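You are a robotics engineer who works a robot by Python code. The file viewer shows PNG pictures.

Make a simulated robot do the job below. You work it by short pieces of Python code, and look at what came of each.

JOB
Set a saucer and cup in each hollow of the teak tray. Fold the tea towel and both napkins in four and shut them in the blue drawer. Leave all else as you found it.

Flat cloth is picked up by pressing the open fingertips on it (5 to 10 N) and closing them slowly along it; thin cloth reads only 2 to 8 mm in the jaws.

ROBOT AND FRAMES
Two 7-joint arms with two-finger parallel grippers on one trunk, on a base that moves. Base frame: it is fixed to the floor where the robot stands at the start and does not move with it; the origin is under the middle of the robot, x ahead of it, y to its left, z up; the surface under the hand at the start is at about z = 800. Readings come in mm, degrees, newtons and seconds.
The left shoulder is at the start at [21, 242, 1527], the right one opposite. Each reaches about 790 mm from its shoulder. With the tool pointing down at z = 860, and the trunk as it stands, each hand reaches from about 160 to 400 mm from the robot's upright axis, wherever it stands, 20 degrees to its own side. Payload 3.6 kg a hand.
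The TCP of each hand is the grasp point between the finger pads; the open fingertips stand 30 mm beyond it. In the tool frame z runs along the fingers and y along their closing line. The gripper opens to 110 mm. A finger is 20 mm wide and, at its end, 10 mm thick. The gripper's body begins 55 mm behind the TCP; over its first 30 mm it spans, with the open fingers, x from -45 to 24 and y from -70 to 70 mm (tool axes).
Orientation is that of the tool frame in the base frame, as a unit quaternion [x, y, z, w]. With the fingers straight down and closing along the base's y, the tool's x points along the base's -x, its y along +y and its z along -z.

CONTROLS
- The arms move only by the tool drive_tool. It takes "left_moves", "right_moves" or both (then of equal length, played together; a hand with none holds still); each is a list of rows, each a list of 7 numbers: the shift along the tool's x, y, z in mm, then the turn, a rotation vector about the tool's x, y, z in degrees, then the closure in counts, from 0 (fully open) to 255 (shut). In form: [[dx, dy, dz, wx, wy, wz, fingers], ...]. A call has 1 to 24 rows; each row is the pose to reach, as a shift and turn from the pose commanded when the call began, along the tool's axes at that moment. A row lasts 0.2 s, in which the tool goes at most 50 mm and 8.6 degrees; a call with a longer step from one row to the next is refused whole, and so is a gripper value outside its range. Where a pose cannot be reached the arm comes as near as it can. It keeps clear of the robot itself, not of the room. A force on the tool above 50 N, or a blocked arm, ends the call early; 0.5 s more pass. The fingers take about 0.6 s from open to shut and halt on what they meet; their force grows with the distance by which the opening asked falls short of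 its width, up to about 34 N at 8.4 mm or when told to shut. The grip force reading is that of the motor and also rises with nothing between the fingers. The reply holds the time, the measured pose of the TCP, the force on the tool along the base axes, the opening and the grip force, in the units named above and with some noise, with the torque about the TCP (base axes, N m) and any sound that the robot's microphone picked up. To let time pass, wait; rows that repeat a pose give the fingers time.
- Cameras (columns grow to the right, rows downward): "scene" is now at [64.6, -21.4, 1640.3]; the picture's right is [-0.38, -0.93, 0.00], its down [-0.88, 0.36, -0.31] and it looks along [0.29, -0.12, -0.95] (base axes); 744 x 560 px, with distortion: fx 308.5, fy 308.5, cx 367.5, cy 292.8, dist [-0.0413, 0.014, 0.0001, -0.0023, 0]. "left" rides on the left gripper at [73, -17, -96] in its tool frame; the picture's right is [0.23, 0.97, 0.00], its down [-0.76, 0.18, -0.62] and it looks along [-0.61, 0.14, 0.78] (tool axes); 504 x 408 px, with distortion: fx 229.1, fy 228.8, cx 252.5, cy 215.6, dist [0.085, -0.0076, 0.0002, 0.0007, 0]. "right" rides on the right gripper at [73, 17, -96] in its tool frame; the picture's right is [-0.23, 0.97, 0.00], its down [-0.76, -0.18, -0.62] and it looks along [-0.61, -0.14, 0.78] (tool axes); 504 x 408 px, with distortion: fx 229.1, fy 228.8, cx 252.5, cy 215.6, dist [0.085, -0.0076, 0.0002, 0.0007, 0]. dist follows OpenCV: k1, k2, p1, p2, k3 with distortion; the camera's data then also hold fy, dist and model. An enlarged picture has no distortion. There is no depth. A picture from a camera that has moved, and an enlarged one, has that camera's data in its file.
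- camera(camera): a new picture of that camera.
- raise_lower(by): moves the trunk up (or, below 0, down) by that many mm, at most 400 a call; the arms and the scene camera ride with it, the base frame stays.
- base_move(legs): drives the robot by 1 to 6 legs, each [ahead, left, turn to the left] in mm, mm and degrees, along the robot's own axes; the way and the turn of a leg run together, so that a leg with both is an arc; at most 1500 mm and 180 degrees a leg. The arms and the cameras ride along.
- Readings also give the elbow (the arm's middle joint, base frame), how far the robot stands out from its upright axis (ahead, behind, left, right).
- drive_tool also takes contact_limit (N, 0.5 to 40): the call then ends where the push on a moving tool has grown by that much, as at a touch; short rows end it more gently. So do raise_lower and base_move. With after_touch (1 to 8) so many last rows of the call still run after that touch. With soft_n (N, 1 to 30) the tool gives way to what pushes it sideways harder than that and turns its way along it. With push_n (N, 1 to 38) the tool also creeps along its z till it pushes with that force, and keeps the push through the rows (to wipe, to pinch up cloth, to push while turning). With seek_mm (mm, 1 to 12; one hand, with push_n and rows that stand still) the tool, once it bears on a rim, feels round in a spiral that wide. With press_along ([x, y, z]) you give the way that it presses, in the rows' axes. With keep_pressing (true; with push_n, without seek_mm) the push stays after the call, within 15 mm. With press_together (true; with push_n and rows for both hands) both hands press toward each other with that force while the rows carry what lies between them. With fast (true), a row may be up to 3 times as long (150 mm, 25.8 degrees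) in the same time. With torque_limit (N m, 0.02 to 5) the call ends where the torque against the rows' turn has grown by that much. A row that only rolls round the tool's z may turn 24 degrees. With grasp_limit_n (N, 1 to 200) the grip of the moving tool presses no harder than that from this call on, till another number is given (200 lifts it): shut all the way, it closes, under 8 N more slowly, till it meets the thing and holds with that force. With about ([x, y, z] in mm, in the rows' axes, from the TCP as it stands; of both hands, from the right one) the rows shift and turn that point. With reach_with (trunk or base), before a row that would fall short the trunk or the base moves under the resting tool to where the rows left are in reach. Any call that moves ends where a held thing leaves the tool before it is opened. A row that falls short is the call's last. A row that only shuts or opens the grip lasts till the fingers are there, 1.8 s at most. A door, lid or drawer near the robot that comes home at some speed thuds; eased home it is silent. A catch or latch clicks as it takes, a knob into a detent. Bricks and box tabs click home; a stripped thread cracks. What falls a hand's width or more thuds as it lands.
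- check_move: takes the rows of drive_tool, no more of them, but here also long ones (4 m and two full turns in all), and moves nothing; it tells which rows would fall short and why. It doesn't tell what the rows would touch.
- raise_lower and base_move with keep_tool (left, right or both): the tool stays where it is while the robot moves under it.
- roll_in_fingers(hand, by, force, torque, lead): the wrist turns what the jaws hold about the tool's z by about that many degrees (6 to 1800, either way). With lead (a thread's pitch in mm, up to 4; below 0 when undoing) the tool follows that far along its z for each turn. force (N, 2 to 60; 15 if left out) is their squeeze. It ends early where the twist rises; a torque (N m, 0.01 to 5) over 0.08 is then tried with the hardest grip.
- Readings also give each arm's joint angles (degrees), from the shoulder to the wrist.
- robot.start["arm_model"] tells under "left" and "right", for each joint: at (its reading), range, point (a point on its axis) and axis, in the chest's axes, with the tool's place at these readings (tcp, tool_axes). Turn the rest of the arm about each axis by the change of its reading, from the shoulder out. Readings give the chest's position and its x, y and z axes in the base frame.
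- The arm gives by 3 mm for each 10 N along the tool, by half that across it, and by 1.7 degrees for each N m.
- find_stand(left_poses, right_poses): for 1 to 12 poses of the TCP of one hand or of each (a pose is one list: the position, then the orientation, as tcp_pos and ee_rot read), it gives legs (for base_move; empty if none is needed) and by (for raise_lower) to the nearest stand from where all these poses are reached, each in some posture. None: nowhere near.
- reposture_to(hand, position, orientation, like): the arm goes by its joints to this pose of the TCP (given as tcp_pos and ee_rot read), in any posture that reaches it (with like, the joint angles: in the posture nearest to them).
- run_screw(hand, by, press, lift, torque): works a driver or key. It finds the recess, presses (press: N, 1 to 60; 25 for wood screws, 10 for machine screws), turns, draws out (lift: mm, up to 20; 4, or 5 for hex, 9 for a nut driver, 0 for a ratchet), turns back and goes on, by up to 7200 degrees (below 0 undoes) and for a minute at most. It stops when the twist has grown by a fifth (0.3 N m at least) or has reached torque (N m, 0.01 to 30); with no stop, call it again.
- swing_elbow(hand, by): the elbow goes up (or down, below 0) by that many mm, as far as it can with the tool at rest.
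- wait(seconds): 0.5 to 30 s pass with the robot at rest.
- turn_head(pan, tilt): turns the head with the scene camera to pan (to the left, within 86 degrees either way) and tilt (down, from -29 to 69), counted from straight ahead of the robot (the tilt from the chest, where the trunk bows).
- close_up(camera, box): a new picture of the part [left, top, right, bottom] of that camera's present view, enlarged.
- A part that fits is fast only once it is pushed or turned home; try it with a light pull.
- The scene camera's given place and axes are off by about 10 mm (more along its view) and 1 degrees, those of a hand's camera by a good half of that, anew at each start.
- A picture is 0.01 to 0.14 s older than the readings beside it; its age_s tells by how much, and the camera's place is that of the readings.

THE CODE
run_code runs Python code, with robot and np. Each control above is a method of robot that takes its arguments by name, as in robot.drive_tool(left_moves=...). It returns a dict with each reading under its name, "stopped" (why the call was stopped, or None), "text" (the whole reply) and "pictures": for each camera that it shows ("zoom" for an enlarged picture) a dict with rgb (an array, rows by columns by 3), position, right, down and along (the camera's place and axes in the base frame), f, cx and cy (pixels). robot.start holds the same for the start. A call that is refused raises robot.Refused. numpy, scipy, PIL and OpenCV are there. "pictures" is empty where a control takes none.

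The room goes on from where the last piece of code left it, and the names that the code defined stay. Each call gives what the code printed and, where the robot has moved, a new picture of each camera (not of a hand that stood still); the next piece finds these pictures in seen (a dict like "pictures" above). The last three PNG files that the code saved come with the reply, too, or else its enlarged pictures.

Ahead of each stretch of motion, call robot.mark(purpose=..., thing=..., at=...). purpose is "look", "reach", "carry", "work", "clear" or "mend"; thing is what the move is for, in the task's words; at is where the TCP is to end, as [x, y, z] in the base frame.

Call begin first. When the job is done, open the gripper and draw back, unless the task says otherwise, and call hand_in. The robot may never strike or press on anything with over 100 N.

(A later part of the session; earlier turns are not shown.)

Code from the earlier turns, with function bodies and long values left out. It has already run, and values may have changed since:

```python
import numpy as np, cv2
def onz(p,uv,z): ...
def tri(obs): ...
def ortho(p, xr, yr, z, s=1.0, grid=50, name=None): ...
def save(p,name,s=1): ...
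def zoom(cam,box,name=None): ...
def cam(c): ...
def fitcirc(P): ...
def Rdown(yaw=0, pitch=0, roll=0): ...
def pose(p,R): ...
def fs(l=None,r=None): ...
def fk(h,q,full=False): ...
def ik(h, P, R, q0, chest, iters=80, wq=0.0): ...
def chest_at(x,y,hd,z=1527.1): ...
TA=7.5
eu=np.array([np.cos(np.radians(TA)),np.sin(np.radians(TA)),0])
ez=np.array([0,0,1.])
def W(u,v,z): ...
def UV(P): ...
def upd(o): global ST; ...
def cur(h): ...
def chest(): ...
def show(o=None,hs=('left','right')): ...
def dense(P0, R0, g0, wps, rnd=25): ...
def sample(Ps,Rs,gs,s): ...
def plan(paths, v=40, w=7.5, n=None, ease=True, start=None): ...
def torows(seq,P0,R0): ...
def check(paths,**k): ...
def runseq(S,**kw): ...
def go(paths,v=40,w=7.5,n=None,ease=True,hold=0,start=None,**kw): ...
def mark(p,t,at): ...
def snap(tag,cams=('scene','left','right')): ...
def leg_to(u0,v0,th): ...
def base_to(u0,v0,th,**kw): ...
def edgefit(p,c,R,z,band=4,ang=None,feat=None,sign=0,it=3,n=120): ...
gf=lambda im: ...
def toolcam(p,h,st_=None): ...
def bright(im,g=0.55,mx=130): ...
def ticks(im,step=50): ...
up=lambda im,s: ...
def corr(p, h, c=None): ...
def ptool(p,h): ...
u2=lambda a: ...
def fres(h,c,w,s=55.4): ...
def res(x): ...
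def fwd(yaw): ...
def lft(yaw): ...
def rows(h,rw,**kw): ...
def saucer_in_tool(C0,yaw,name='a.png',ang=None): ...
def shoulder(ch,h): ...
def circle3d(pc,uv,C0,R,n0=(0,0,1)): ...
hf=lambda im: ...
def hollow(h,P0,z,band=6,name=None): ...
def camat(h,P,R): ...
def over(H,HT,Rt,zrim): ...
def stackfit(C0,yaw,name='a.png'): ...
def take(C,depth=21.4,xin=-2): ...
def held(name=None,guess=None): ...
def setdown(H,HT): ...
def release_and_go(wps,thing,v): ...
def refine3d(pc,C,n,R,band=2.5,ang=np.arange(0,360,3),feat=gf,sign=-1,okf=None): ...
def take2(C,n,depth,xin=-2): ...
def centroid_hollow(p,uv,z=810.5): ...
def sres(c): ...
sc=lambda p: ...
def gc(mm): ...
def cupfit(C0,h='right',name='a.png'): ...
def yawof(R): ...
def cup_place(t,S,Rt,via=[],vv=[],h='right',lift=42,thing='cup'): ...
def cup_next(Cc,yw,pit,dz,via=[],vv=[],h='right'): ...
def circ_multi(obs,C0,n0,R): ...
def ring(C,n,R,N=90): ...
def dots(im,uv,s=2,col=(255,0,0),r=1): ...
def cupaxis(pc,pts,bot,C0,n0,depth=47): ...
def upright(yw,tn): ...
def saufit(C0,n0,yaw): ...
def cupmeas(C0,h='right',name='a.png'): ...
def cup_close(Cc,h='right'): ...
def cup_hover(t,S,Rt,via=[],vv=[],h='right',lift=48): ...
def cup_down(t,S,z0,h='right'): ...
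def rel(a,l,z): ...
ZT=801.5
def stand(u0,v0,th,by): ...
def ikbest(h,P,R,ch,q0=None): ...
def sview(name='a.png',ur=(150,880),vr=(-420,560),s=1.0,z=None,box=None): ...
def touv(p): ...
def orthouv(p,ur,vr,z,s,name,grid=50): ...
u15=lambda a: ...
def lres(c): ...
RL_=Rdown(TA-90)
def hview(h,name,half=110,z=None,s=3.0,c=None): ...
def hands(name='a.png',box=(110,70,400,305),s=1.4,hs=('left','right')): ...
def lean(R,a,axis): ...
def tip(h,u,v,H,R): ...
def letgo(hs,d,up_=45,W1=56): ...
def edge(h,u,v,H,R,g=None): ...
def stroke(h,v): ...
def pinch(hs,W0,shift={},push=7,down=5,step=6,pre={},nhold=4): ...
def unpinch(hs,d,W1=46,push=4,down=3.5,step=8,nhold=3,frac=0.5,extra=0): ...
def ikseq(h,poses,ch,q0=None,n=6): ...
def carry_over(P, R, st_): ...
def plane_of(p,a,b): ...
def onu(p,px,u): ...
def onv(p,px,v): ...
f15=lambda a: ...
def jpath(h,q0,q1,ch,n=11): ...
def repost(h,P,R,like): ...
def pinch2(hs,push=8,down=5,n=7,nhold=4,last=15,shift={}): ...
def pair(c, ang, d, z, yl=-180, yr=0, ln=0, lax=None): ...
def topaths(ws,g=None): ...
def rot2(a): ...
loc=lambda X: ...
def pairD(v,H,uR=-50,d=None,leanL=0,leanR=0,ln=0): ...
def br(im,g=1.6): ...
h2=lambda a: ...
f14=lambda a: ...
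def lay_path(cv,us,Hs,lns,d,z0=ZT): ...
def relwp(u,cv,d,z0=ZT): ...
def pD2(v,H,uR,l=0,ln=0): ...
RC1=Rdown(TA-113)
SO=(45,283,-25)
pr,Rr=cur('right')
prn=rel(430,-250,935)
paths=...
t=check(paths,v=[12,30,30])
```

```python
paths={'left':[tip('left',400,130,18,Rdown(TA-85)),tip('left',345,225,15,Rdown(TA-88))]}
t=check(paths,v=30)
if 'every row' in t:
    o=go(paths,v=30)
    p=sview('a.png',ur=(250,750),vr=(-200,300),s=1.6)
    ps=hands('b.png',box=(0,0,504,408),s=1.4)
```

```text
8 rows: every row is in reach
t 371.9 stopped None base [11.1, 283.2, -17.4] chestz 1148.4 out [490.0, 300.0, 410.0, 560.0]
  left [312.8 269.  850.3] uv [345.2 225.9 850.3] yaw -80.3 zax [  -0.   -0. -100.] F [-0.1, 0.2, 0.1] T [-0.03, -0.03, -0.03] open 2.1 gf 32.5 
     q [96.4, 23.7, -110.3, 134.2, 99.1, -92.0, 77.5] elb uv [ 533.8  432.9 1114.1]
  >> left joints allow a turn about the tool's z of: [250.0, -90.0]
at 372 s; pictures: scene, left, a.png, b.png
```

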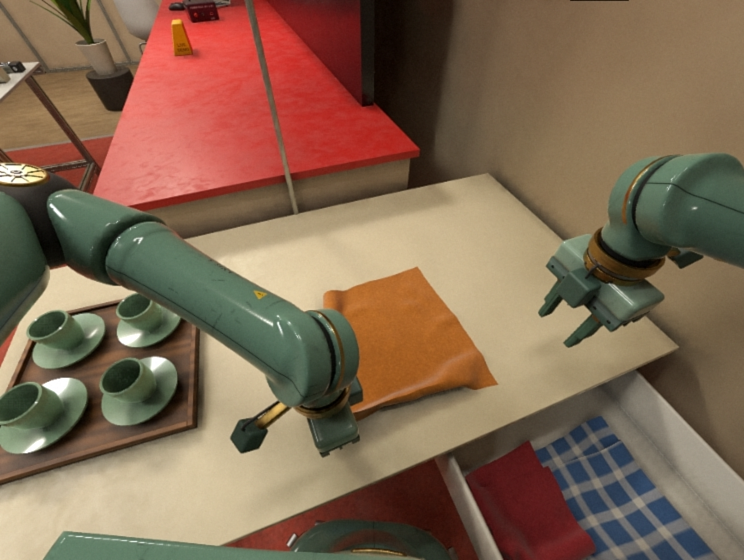

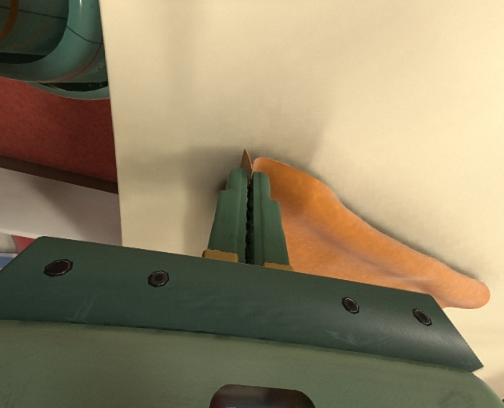

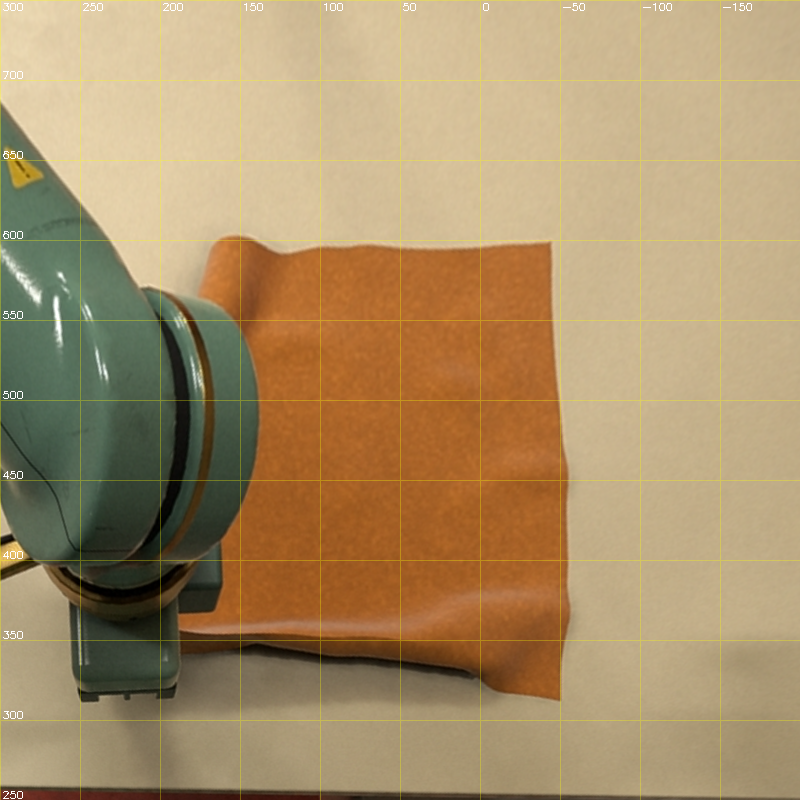

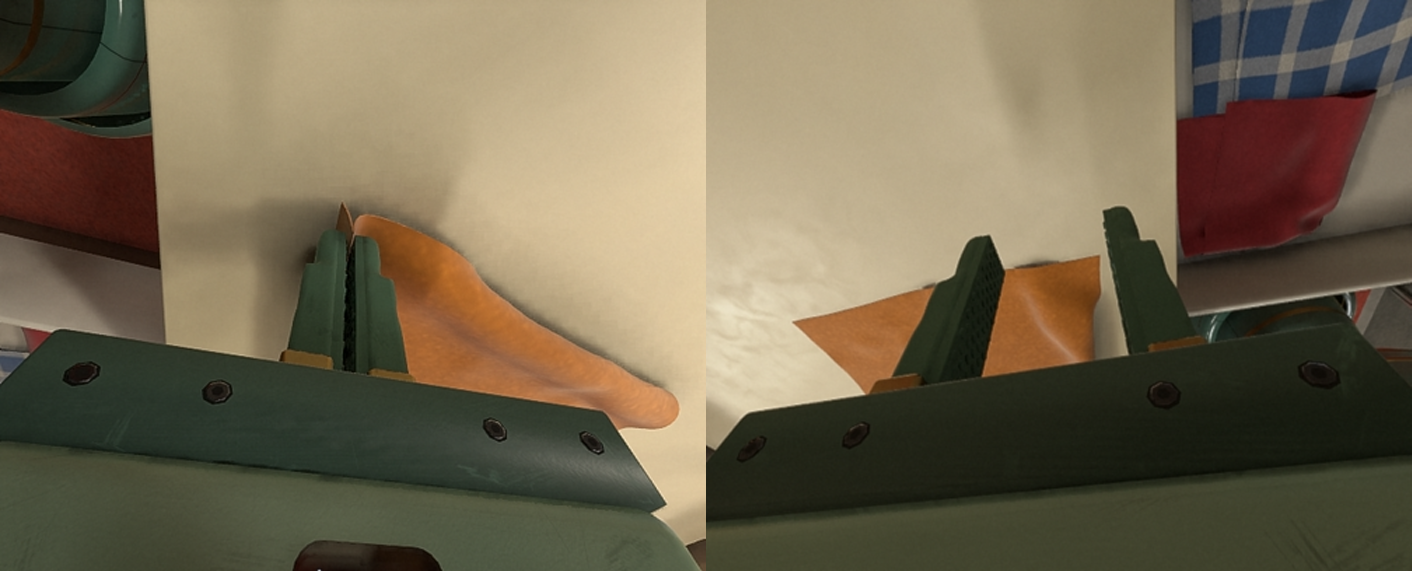

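```python
K2=UV(onz(ps[1],f14((1099-706,256)),ZT+1));K3=UV(onz(ps[1],f14((793-706,321)),ZT+1));print(K2,K3)
RC2=Rdown(TA+86)
paths={'right':[tip('right',341,-45,38,RC2),tip('right',342,-37,6,RC2)]}
mark('reach','orange napkin',tip('right',342,-37,0,RC2)[0])
t=check(paths,v=[35,16])
if 'every row' in t:
    o=go(paths,v=[35,16])
    pr_=corr(zoom('right',(110,70,400,305)),'right');save(up(br(pr_['rgb'],1.3),1.6),'b.png')
```

```text
[312.  -50.5 802.5] [591.  -46.8 802.5]
7 rows: every row is in reach
t 373.7 stopped None base [11.1, 283.2, -17.4] chestz 1148.4 out [460.0, 300.0, 410.0, 500.0]
  right [343.7   8.4 837.7] uv [341.9 -36.5 837.7] yaw 93.2 zax [   0.   -0. -100.] F [-0.5, -0.7, 0.4] T [0.09, -0.06, -0.01] open 44.5 gf 0.1 
     q [73.8, 43.9, -82.5, 121.0, 103.1, -109.9, 0.7] elb uv [ 139.6 -243.2 1038. ]
  >> right joints allow a turn about the tool's z of: [170.0, -180.0]
at 374 s; pictures: scene, right, b.png
```

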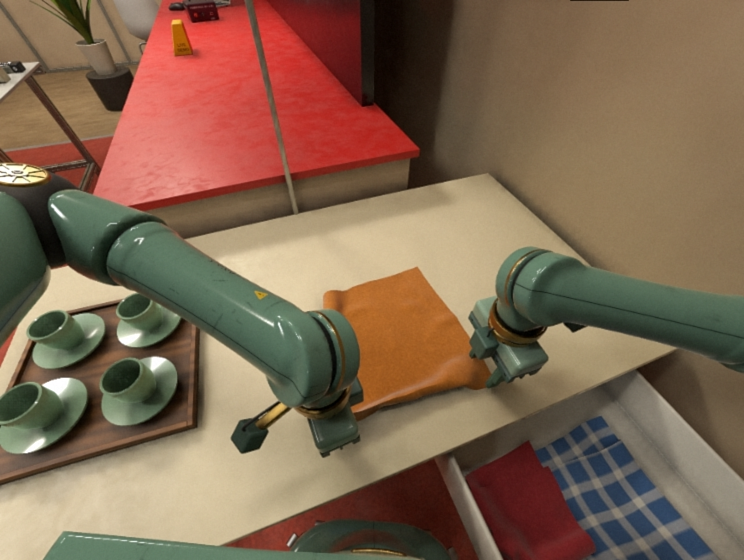

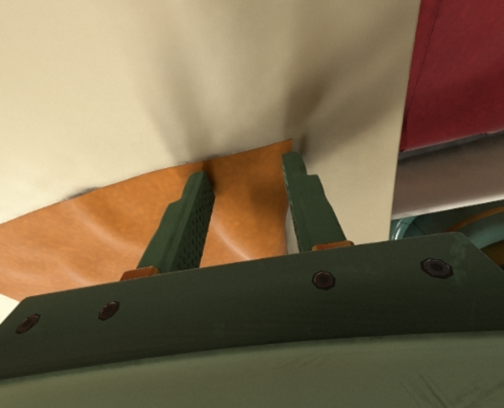

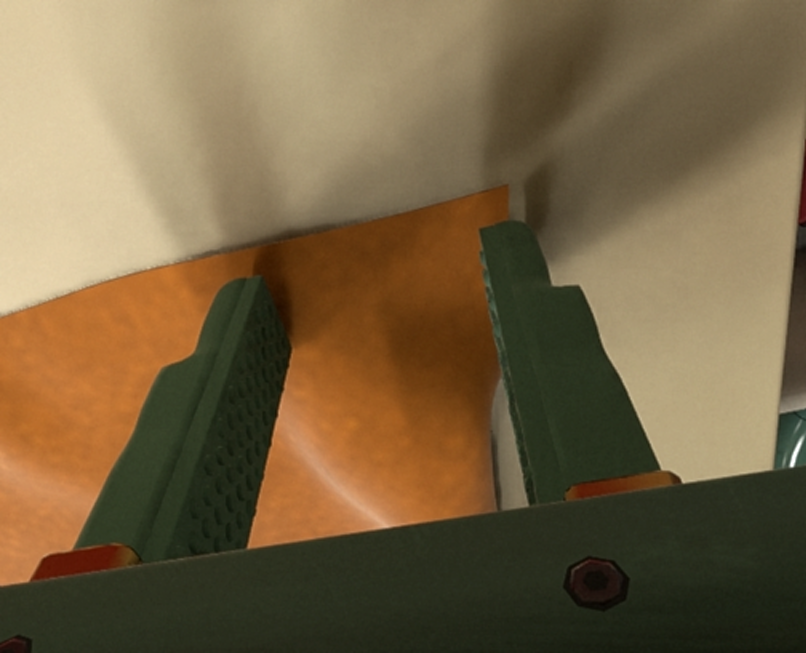

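```python
o=pinch(('right',),44.5,push=7,down=7,pre={'right':eu*3})
pl,_=cur('left');pr,_=cur('right');dO=np.linalg.norm((pl-pr)[:2]);c0_=UV((pl+pr)/2)[:2];print(dO,c0_)
dO=268
up_ws=[pair((350,96),90,dO,ZT+30),pair((430,100),90,dO,ZT+150),pair((500,110),90,dO,ZT+240,ln=-12),pair((560,115),90,dO,ZT+282,ln=-22)]
print(np.round(UV(up_ws[-1]['left'][1][:,2]),2))
dn_ws=[pair((585,115),90,dO,ZT+255,ln=-25),pair((560,115),90,dO,ZT+228,ln=-20),pair((450,112),90,dO,ZT+125,ln=-6),pair((335,110),90,dO,ZT+22,ln=0)]
check(topaths(up_ws+dn_ws),v=30)
pr_=corr(zoom('right',(110,70,400,305)),'right');save(up(br(pr_['rgb'],1.3),1.6),'b.png')
```

```text
t 381.9 stopped None base [11.1, 283.2, -17.4] chestz 1148.5 out [470.0, 300.0, 410.0, 500.0]
  right [346.7   8.7 831.5] uv [344.9 -36.6 831.5] yaw 93.6 zax [   1.    0. -100.] F [0.3, -1.4, 7.3] T [0.1, -0.07, -0.01] open 6.0 gf 6.0 
     q [72.9, 43.4, -82.3, 120.0, 101.7, -109.0, -0.6] elb uv [ 139.6 -241.2 1033.9]
  >> right joints allow a turn about the tool's z of: [170.0, -170.0]
262.1798237851266 [344.7  94.5]
[ 0.4 -0.  -0.9]
26 rows: every row is in reach
at 382 s; pictures: scene, right, b.png
```

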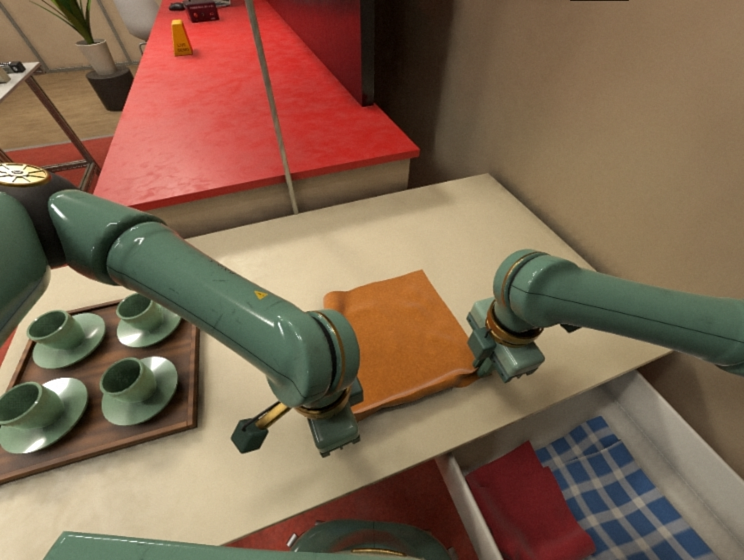

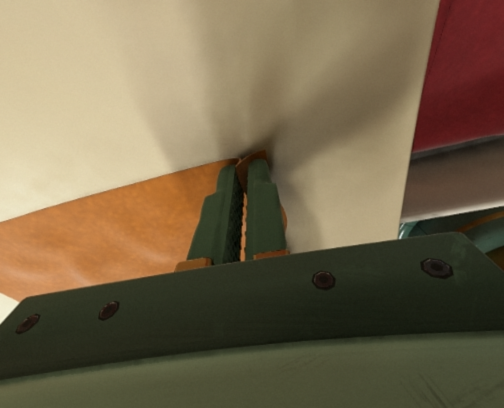

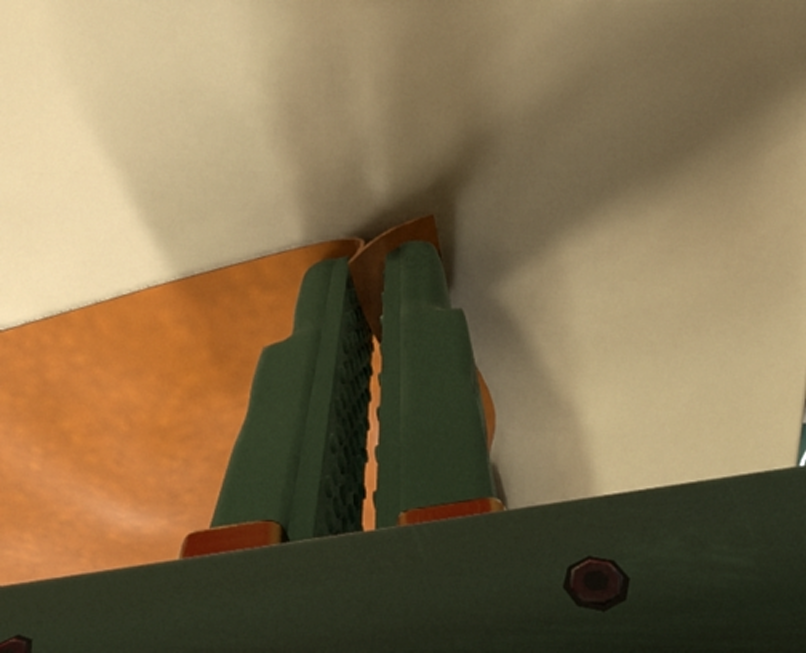

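```python
dO=265
up_ws=[pair((350,95),90,263,ZT+30),pair((430,100),90,dO,ZT+150),pair((500,110),90,dO,ZT+240,ln=-12),pair((560,115),90,dO,ZT+282,ln=-22)]
mark('work','orange napkin',pair((335,110),90,dO,ZT+4)['right'][0])
o=go(topaths(up_ws),v=[15,35,35,30])
ps=hands('b.png',box=(0,0,504,408),s=1.4)
```

```text
t 385.4 stopped None base [11.1, 283.2, -17.4] chestz 1148.0 out [620.0, 300.0, 490.0, 400.0]
  left [ 511.7  316.4 1115.2] uv [ 548.6  246.9 1115.2] yaw -82.5 zax [ 37.   4. -93.] F [-0.1, 0.1, 0.1] T [-0.02, 0.0, -0.02] open 2.1 gf 32.4 
     q [132.2, 40.2, -98.1, 116.7, 133.5, -115.2, 47.1] elb uv [ 500.2  536.4 1276. ]
  right [ 548.3   53.4 1108.2] uv [ 550.6  -18.6 1108.2] yaw 97.4 zax [ 37.   5. -93.] F [-0.2, -0.8, 0.3] T [0.12, 0.0, 0.05] open 2.1 gf 33.5 
     q [103.8, 19.8, -68.3, 85.3, 116.8, -118.2, -12.2] elb uv [ 261.7 -172.6 1171.9]
  >> left joints allow a turn about the tool's z of: [250.0, -160.0] | right joints allow a turn about the tool's z of: [230.0, -180.0]
at 385 s; pictures: scene, right, left, b.png
```

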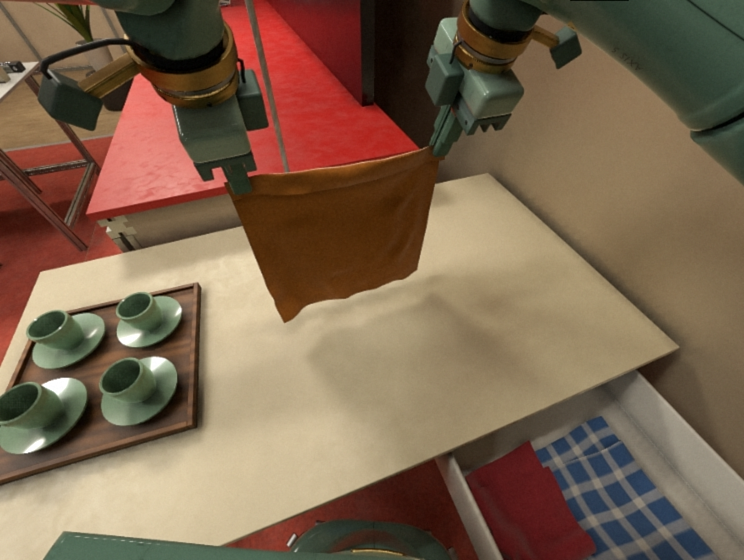

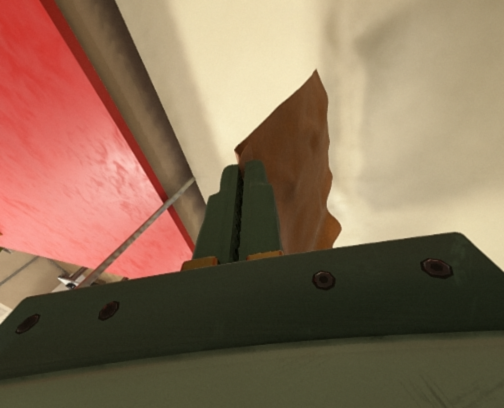

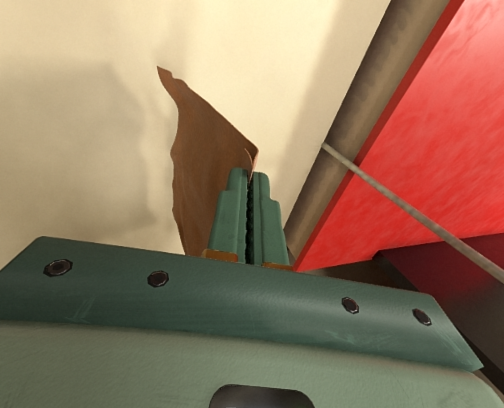

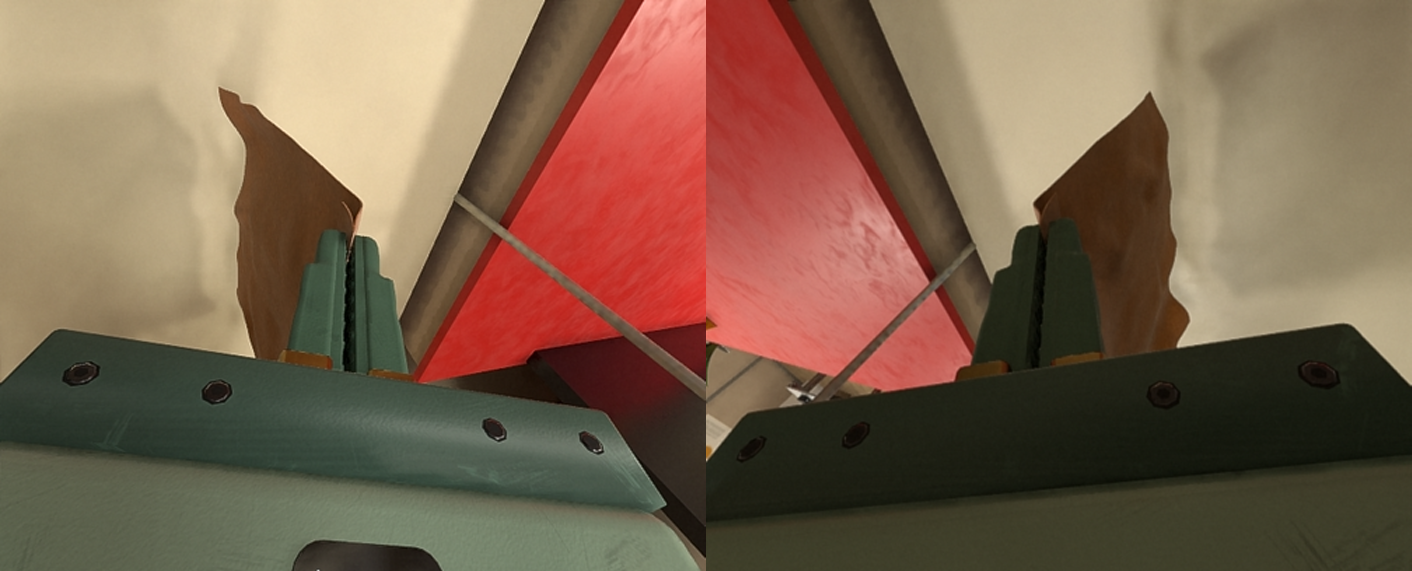

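```python
dO=269
dn_ws=[pair((592,112),90,dO,ZT+256,ln=-25),pair((560,110),90,dO,ZT+240,ln=-20),pair((520,108),90,dO,ZT+212,ln=-14),pair((350,100),90,dO,ZT+45,ln=4),pair((326,100),90,dO,ZT+18,ln=4),pair((333,100),90,dO,ZT+3.5,ln=0)]
vs=[25,20,24,28,18,9]
t=check(topaths(dn_ws),v=vs)
if 'every row' in t:
    o=go(topaths(dn_ws),v=vs)
    ps=hands('b.png',box=(0,0,504,408),s=1.4)
    p=sview('a.png',ur=(250,700),vr=(-150,300),s=1.7)
```

```text
19 rows: every row is in reach
t 391.1 stopped None base [11.1, 283.2, -17.4] chestz 1148.4 out [460.0, 300.0, 410.0, 510.0]
  left [299.5 277.1 837.5] uv [333.1 235.6 837.5] yaw -82.3 zax [   1.    0. -100.] F [0.0, -1.1, 0.3] T [-0.06, -0.04, -0.01] open 2.1 gf 32.2 
     q [93.4, 23.5, -111.6, 136.0, 95.5, -94.0, 79.3] elb uv [ 532.1  433.3 1097.2]
  right [333.6   9.5 836.5] uv [332.  -34.1 836.5] yaw 97.3 zax [  -0.    0. -100.] F [-0.3, -0.1, 2.3] T [0.17, 0.02, -0.01] open 2.1 gf 33.9 
     q [73.6, 44.8, -83.0, 122.9, 102.9, -109.3, -2.5] elb uv [ 134.1 -244.5 1038.9]
  >> left joints allow a turn about the tool's z of: [250.0, -40.0] | right joints allow a turn about the tool's z of: [170.0, -170.0]
at 391 s; pictures: scene, right, left, b.png, a.png
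```

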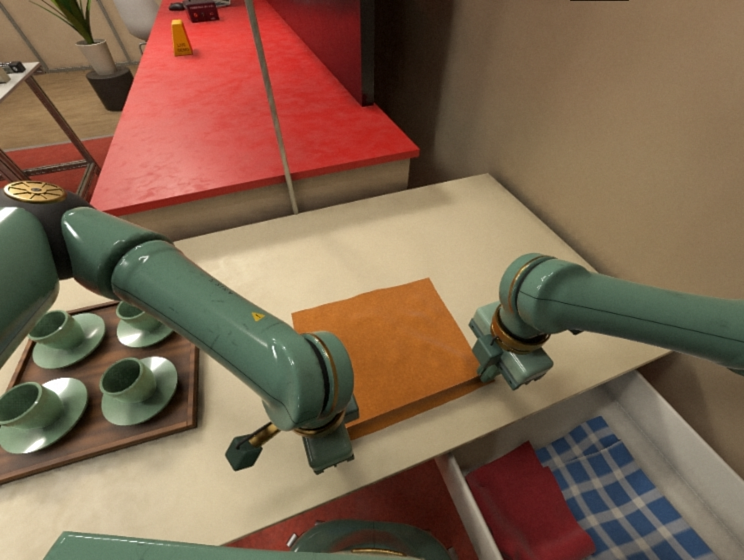

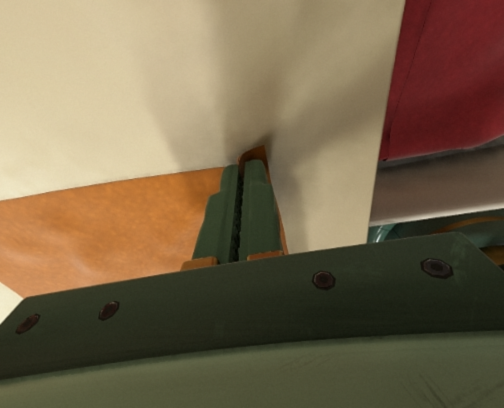

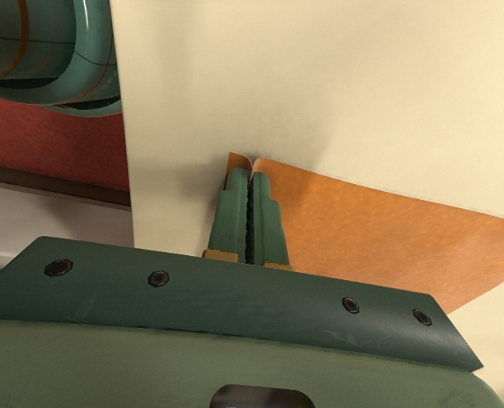

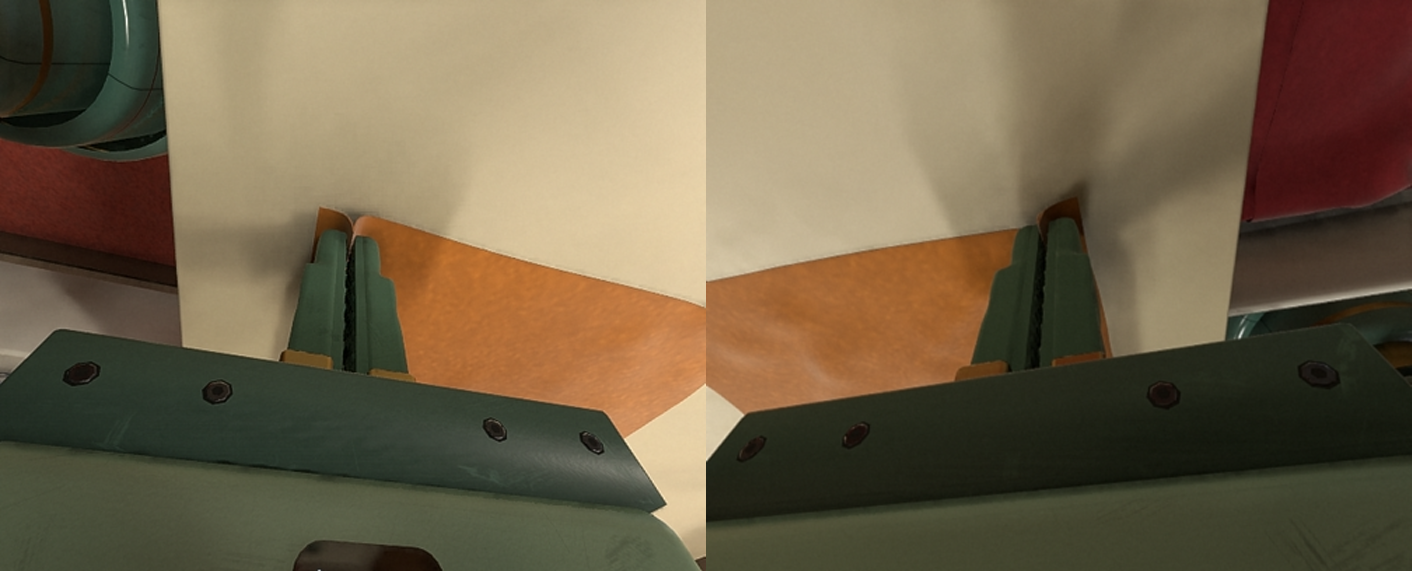

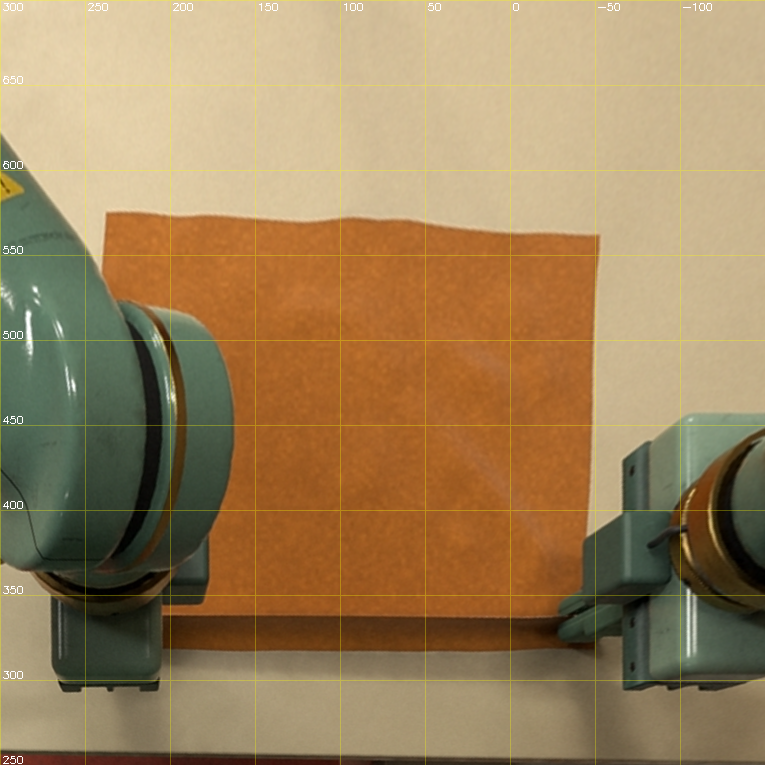

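```python
o=unpinch(('left','right'),-eu,W1=48,push=3.5,down={'left':3.5,'right':4.5},step=7,nhold=2)
pl,Rl=cur('left');pr,Rr=cur('right')
RLo=Rdown(TA-92);RRo=Rdown(TA+88)
paths={'left':[(pl+ez*25,Rl,gc(46)),tip('left',380,230,55,RLo),tip('left',433,228,50,RLo)],'right':[(pr+ez*25,Rr,gc(46)),tip('right',370,-33,55,RRo),tip('right',420,-33,50,RRo)]}
mark('reach','orange napkin',tip('right',420,-33,0,RRo)[0])
t=check(paths,v=[18,35,35])
if 'every row' in t:
    o=go(paths,v=[18,35,35])
    ps=hands('b.png',box=(0,0,504,408),s=1.4)
    p=sview('a.png',ur=(240,690),vr=(-150,300),s=1.7)
```

```text
t 393.2 stopped None base [11.1, 283.2, -17.4] chestz 1148.4 out [460.0, 300.0, 400.0, 520.0]
  left [277.5 274.9 833.2] uv [311.  236.3 833.2] yaw -82.5 zax [   1.    0. -100.] F [0.7, 0.2, 2.1] T [0.0, 0.0, -0.02] open 47.8 gf 0.1 
     q [92.5, 19.7, -113.0, 137.3, 93.9, -94.8, 85.1] elb uv [ 528.5  413.7 1091. ]
  right [311.4   6.6 831.6] uv [309.6 -34.1 831.6] yaw 97.4 zax [  -0.   -0. -100.] F [0.3, -0.4, 2.3] T [0.13, -0.08, 0.0] open 48.1 gf 0.2 
     q [72.2, 47.5, -84.1, 127.3, 100.6, -109.0, -0.7] elb uv [ 119.3 -250.7 1037. ]
  >> left joints allow a turn about the tool's z of: [250.0, -20.0] | right joints allow a turn about the tool's z of: [170.0, -170.0]
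7 rows: every row is in reach
t 395.1 stopped None base [11.1, 283.2, -17.4] chestz 1148.3 out [530.0, 300.0, 460.0, 450.0]
  left [400.  282.3 884.1] uv [433.4 227.7 884.1] yaw -84.5 zax [  -1.    0. -100.] F [-0.3, 0.1, 0.3] T [0.0, -0.05, -0.01] open 44.7 gf 0.1 
     q [99.8, 34.6, -103.7, 125.9, 109.7, -94.5, 53.4] elb uv [ 535.6  491.3 1134. ]
  right [420.7  22.3 880.5] uv [420.  -32.8 880.5] yaw 95.6 zax [  -0.    1. -100.] F [-0.5, -0.7, 0.4] T [0.1, -0.07, -0.02] open 45.2 gf 0.0 
     q [82.9, 33.7, -81.3, 105.4, 112.9, -113.1, -5.6] elb uv [ 198.1 -218.7 1064.9]
  >> left joints allow a turn about the tool's z of: [250.0, -140.0] | right joints allow a turn about the tool's z of: [210.0, -190.0]
at 395 s; pictures: scene, right, left, b.png, a.png
```

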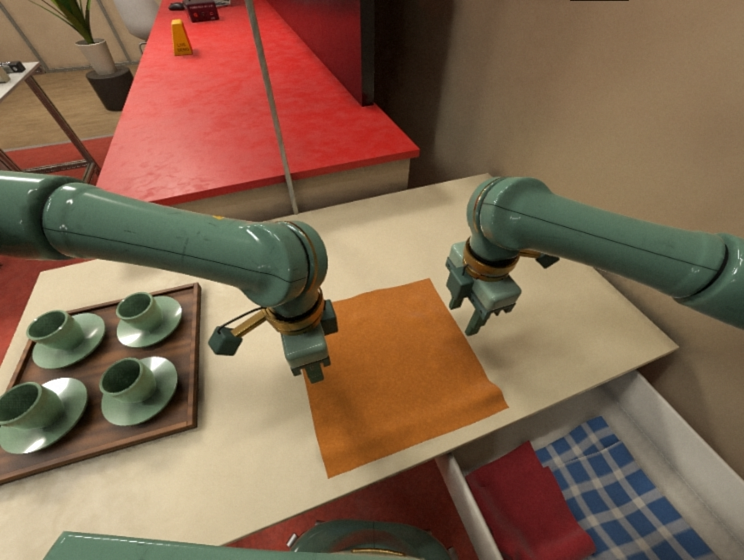

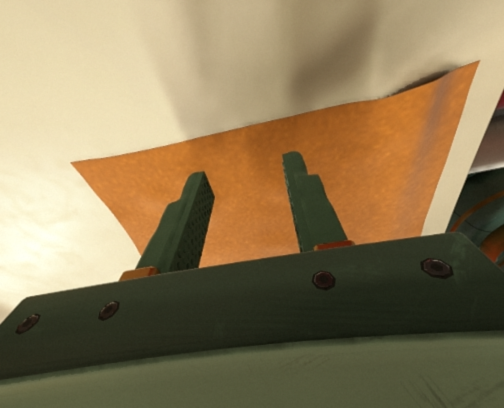

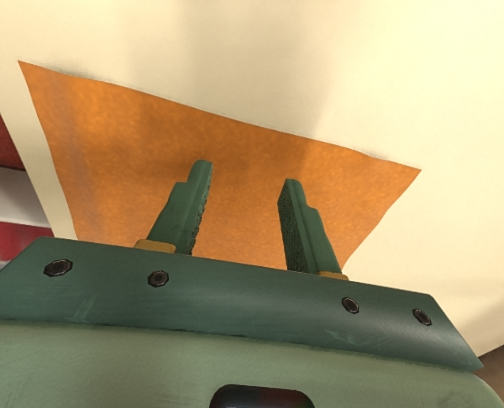

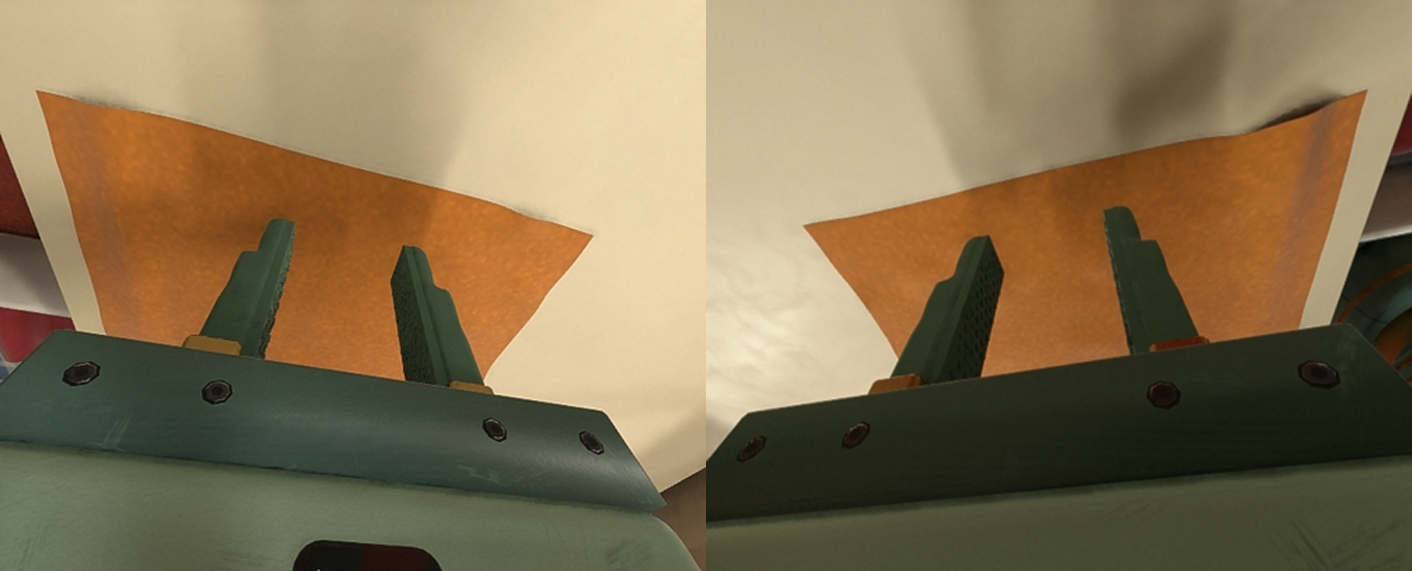

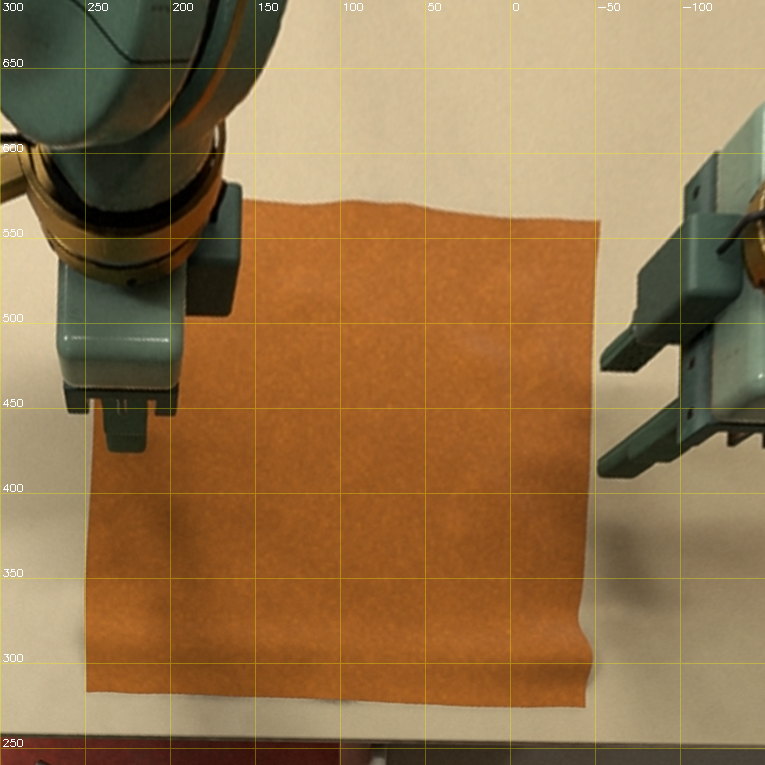

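```python
cs={}
for nm,i,px in (('NL',0,(37,91)),('FL',0,(593,236)),('ML',0,(350,172)),('NR',1,(1366-706,90)),('FR',1,(803-706,225)),('MR',1,(1050-706,168))):
    cs[nm]=UV(onz(ps[i],f14(px),ZT+1));print(nm,cs[nm])
uL=(cs['NL'][0]+cs['FL'][0])/2+6;uR=(cs['NR'][0]-3+cs['FR'][0])/2+6;vL=cs['ML'][1]-14;vR=cs['MR'][1]+14;print(uL,vL,uR,vR)
paths={'left':[tip('left',uL,vL,3.5,RLo)],'right':[tip('right',uR,vR,3.5,RRo)]}
o=go(paths,v=20)
o=pinch2(('left','right'),push=7,down={'left':5,'right':4.5},n=6)
ps=hands('b.png',box=(0,0,504,408),s=1.4)
```

```text
NL [283.6 253.4 802.5]
FL [576.6 236.  802.5]
ML [430.9 245.  802.5]
NR [275.4 -44.  802.5]
FR [555.7 -53.2 802.5]
MR [416.6 -47.6 802.5]
436.12612817306507 230.96488010961195 420.0446452498126 -33.591438300385
t 396.2 stopped None base [11.1, 283.2, -17.4] chestz 1148.3 out [530.0, 300.0, 460.0, 450.0]
  left [401.7 285.8 838. ] uv [435.6 230.9 838. ] yaw -84.4 zax [   0.    0. -100.] F [-0.1, 0.2, 0.3] T [-0.02, -0.02, -0.01] open 44.7 gf 0.1 
     q [93.3, 34.6, -106.0, 123.5, 100.7, -91.9, 51.9] elb uv [ 532.9  492.6 1101.8]
  right [420.9  21.  834.6] uv [420.  -34.1 834.6] yaw 95.6 zax [   0.   -1. -100.] F [-0.1, -0.5, 0.1] T [0.08, -0.01, 0.0] open 45.2 gf 0.1 
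     q [77.0, 32.9, -81.8, 102.8, 104.5, -109.1, -9.2] elb uv [ 193.1 -212.  1037.1]
  >> left joints allow a turn about the tool's z of: [230.0, -120.0] | right joints allow a turn about the tool's z of: [190.0, -170.0]
t 400.4 stopped None base [11.1, 283.2, -17.4] chestz 1148.5 out [530.0, 300.0, 460.0, 450.0]
  left [401.2 285.4 833.7] uv [435.  230.6 833.7] yaw -84.6 zax [   0.   -1. -100.] F [-1.2, -0.6, 6.4] T [-0.01, 0.01, -0.01] open 1.8 gf 34.4 
     q [92.4, 34.8, -106.0, 123.2, 99.4, -91.2, 51.1] elb uv [ 531.9  493.8 1097.9]
  right [420.7  21.4 831.5] uv [419.9 -33.7 831.5] yaw 95.5 zax [   0.   -0. -100.] F [-0.7, -0.4, 8.1] T [0.05, 0.05, -0.01] open 2.1 gf 30.1 
     q [76.5, 32.8, -81.8, 102.5, 103.8, -108.7, -9.6] elb uv [ 191.9 -212.  1035. ]
  >> left joints allow a turn about the tool's z of: [230.0, -120.0] | right joints allow a turn about the tool's z of: [190.0, -170.0]
at 400 s; pictures: scene, right, left, b.png
```

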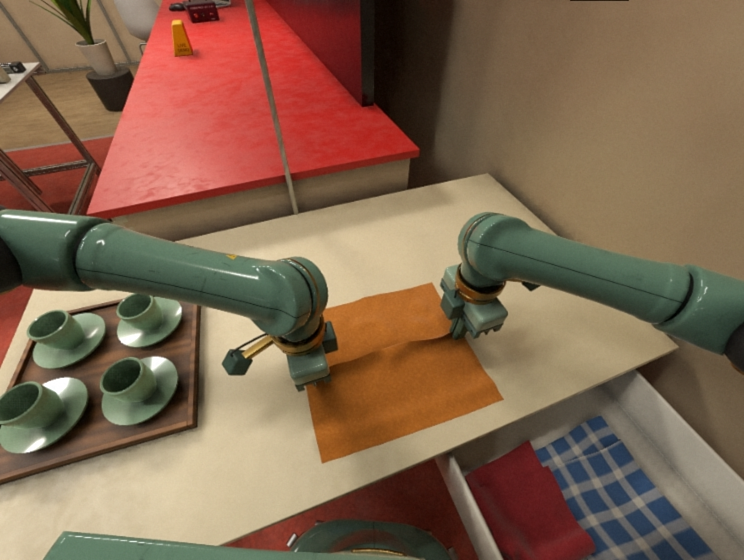

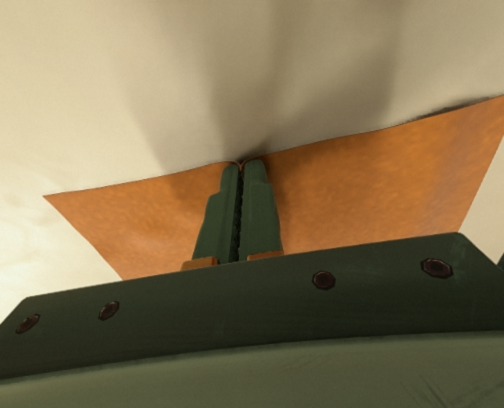

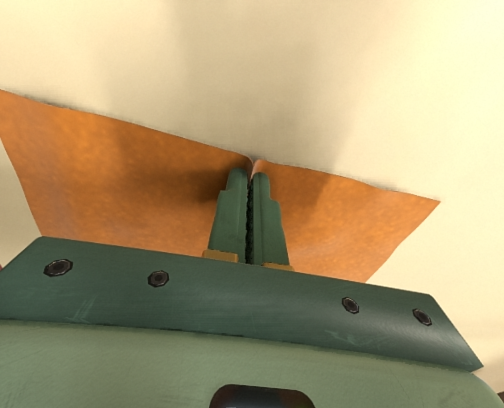

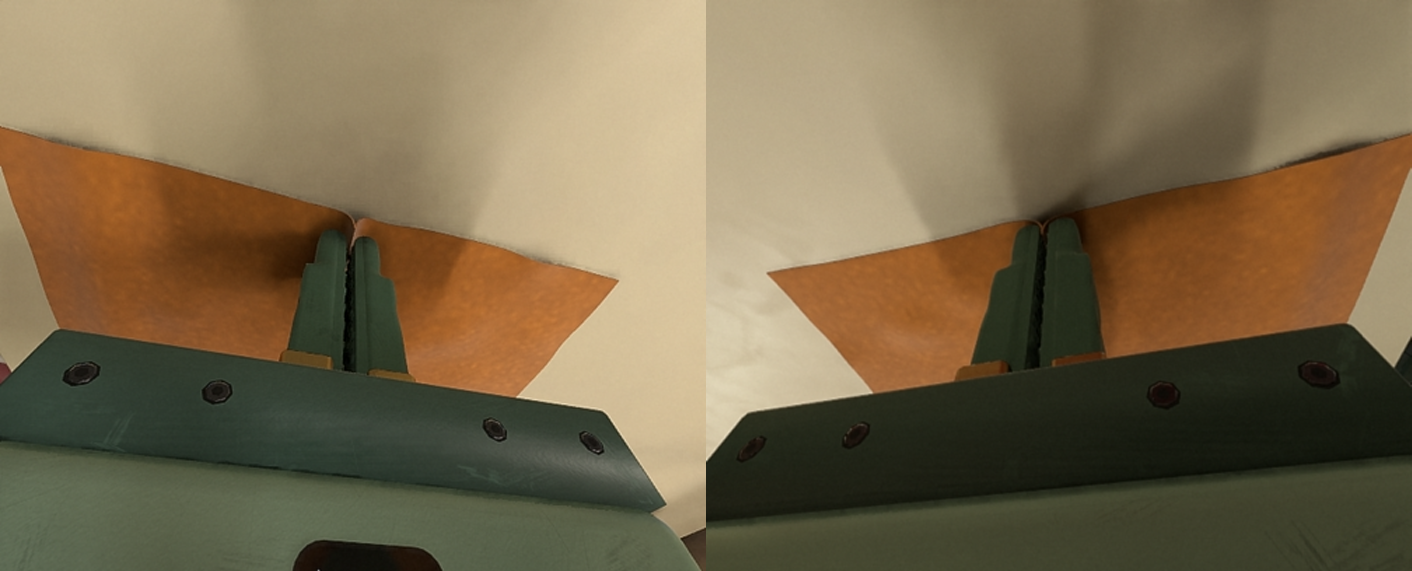

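```python
s0=sc(cam('scene'))
print('FL',UV(onz(ps[0],f14((619,281)),ZT+1)),'FR',UV(onz(ps[1],f14((766-706,273)),ZT+1)),'NL',UV(onz(s0,(322.5,462),ZT+1)),'NR',UV(onz(s0,(503,399),ZT+1)))
pl,_=cur('left');pr,_=cur('right');dN=np.linalg.norm((pl-pr)[:2])+1;c0_=UV((pl+pr)/2)[:2];e_=UV(pl-pr);a0=np.degrees(np.arctan2(e_[1],e_[0]));print(dN,c0_,a0)
ws=[pair(c0_,a0,dN,ZT+20),pair(c0_+np.array([15,0]),a0,dN,ZT+135),pair((480,92),89,dN,ZT+155),pair((515,88),90,dN,ZT+145)]
p1=topaths(ws);p2=lay_path(88,[512,490,460,400,356],[135,120,99,46,6],[0,0,0,8,15],dN)
paths={h:p1[h]+p2[h] for h in p1};vs=[12,28,28,20,12,18,22,24,18]
t=check(paths,v=vs)
mark('work','orange napkin',paths['right'][-1][0])
if 'every row' in t:
    o=go(p1,v=vs[:4])
    ps=hands('a.png',box=(0,0,504,408),s=1.4)
    if min(o['left_opening'],o['right_opening'])>1:
        o=go(p2,v=vs[4:])
        ps=hands('b.png',box=(0,0,504,408),s=1.4)
```

```text
FL [562.7 237.7 802.5] FR [543.3 -52.5 802.5] NL [305.  251.  802.5] NR [287.8 -42.3 802.5]
265.71919084191836 [427.5  98.4] 86.72440321708386
22 rows: every row is in reach
t 403.1 stopped None base [11.1, 283.2, -17.4] chestz 1148.3 out [630.0, 300.0, 470.0, 400.0]
  left [482.8 285.4 976.9] uv [515.9 219.9 976.9] yaw -82.5 zax [  -0.    1. -100.] F [-0.2, 0.1, 0.0] T [-0.01, -0.01, -0.02] open 1.8 gf 34.5 
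     q [112.0, 37.2, -99.5, 112.3, 129.4, -102.1, 40.5] elb uv [ 530.6  506.9 1193.1]
  right [516.7  21.8 973.5] uv [515.1 -45.8 973.5] yaw 97.2 zax [  -0.   -0. -100.] F [0.2, -0.7, 0.1] T [0.11, 0.02, -0.02] open 2.1 gf 30.8 
     q [96.2, 20.9, -79.5, 79.3, 125.9, -121.4, -15.2] elb uv [ 259.2 -176.4 1127. ]
  >> left joints allow a turn about the tool's z of: [250.0, -160.0] | right joints allow a turn about the tool's z of: [230.0, -180.0]
t 406.3 stopped None base [11.1, 283.2, -17.4] chestz 1148.6 out [470.0, 300.0, 360.0, 530.0]
  left [316.8 264.9 840. ] uv [348.7 221.3 840. ] yaw -82.5 zax [ 26.   3. -97.] F [0.1, 0.2, 0.5] T [-0.04, 0.03, -0.02] open 1.8 gf 34.0 
     q [99.1, 12.8, -117.6, 135.4, 93.0, -102.5, 94.5] elb uv [ 523.5  376.  1124.1]
  right [351.2   0.8 835.9] uv [348.3 -45.  835.9] yaw 97.7 zax [ 25.   3. -97.] F [0.2, -0.6, 0.2] T [0.11, 0.03, 0.01] open 2.1 gf 30.5 
     q [66.1, 50.2, -78.0, 128.7, 82.5, -98.8, -8.4] elb uv [  96.9 -251.7 1025.1]
  >> left joints allow a turn about the tool's z of: [270.0, -40.0] | right joints allow a turn about the tool's z of: [180.0, -160.0]
at 406 s; pictures: scene, right, left, a.png, b.png
```

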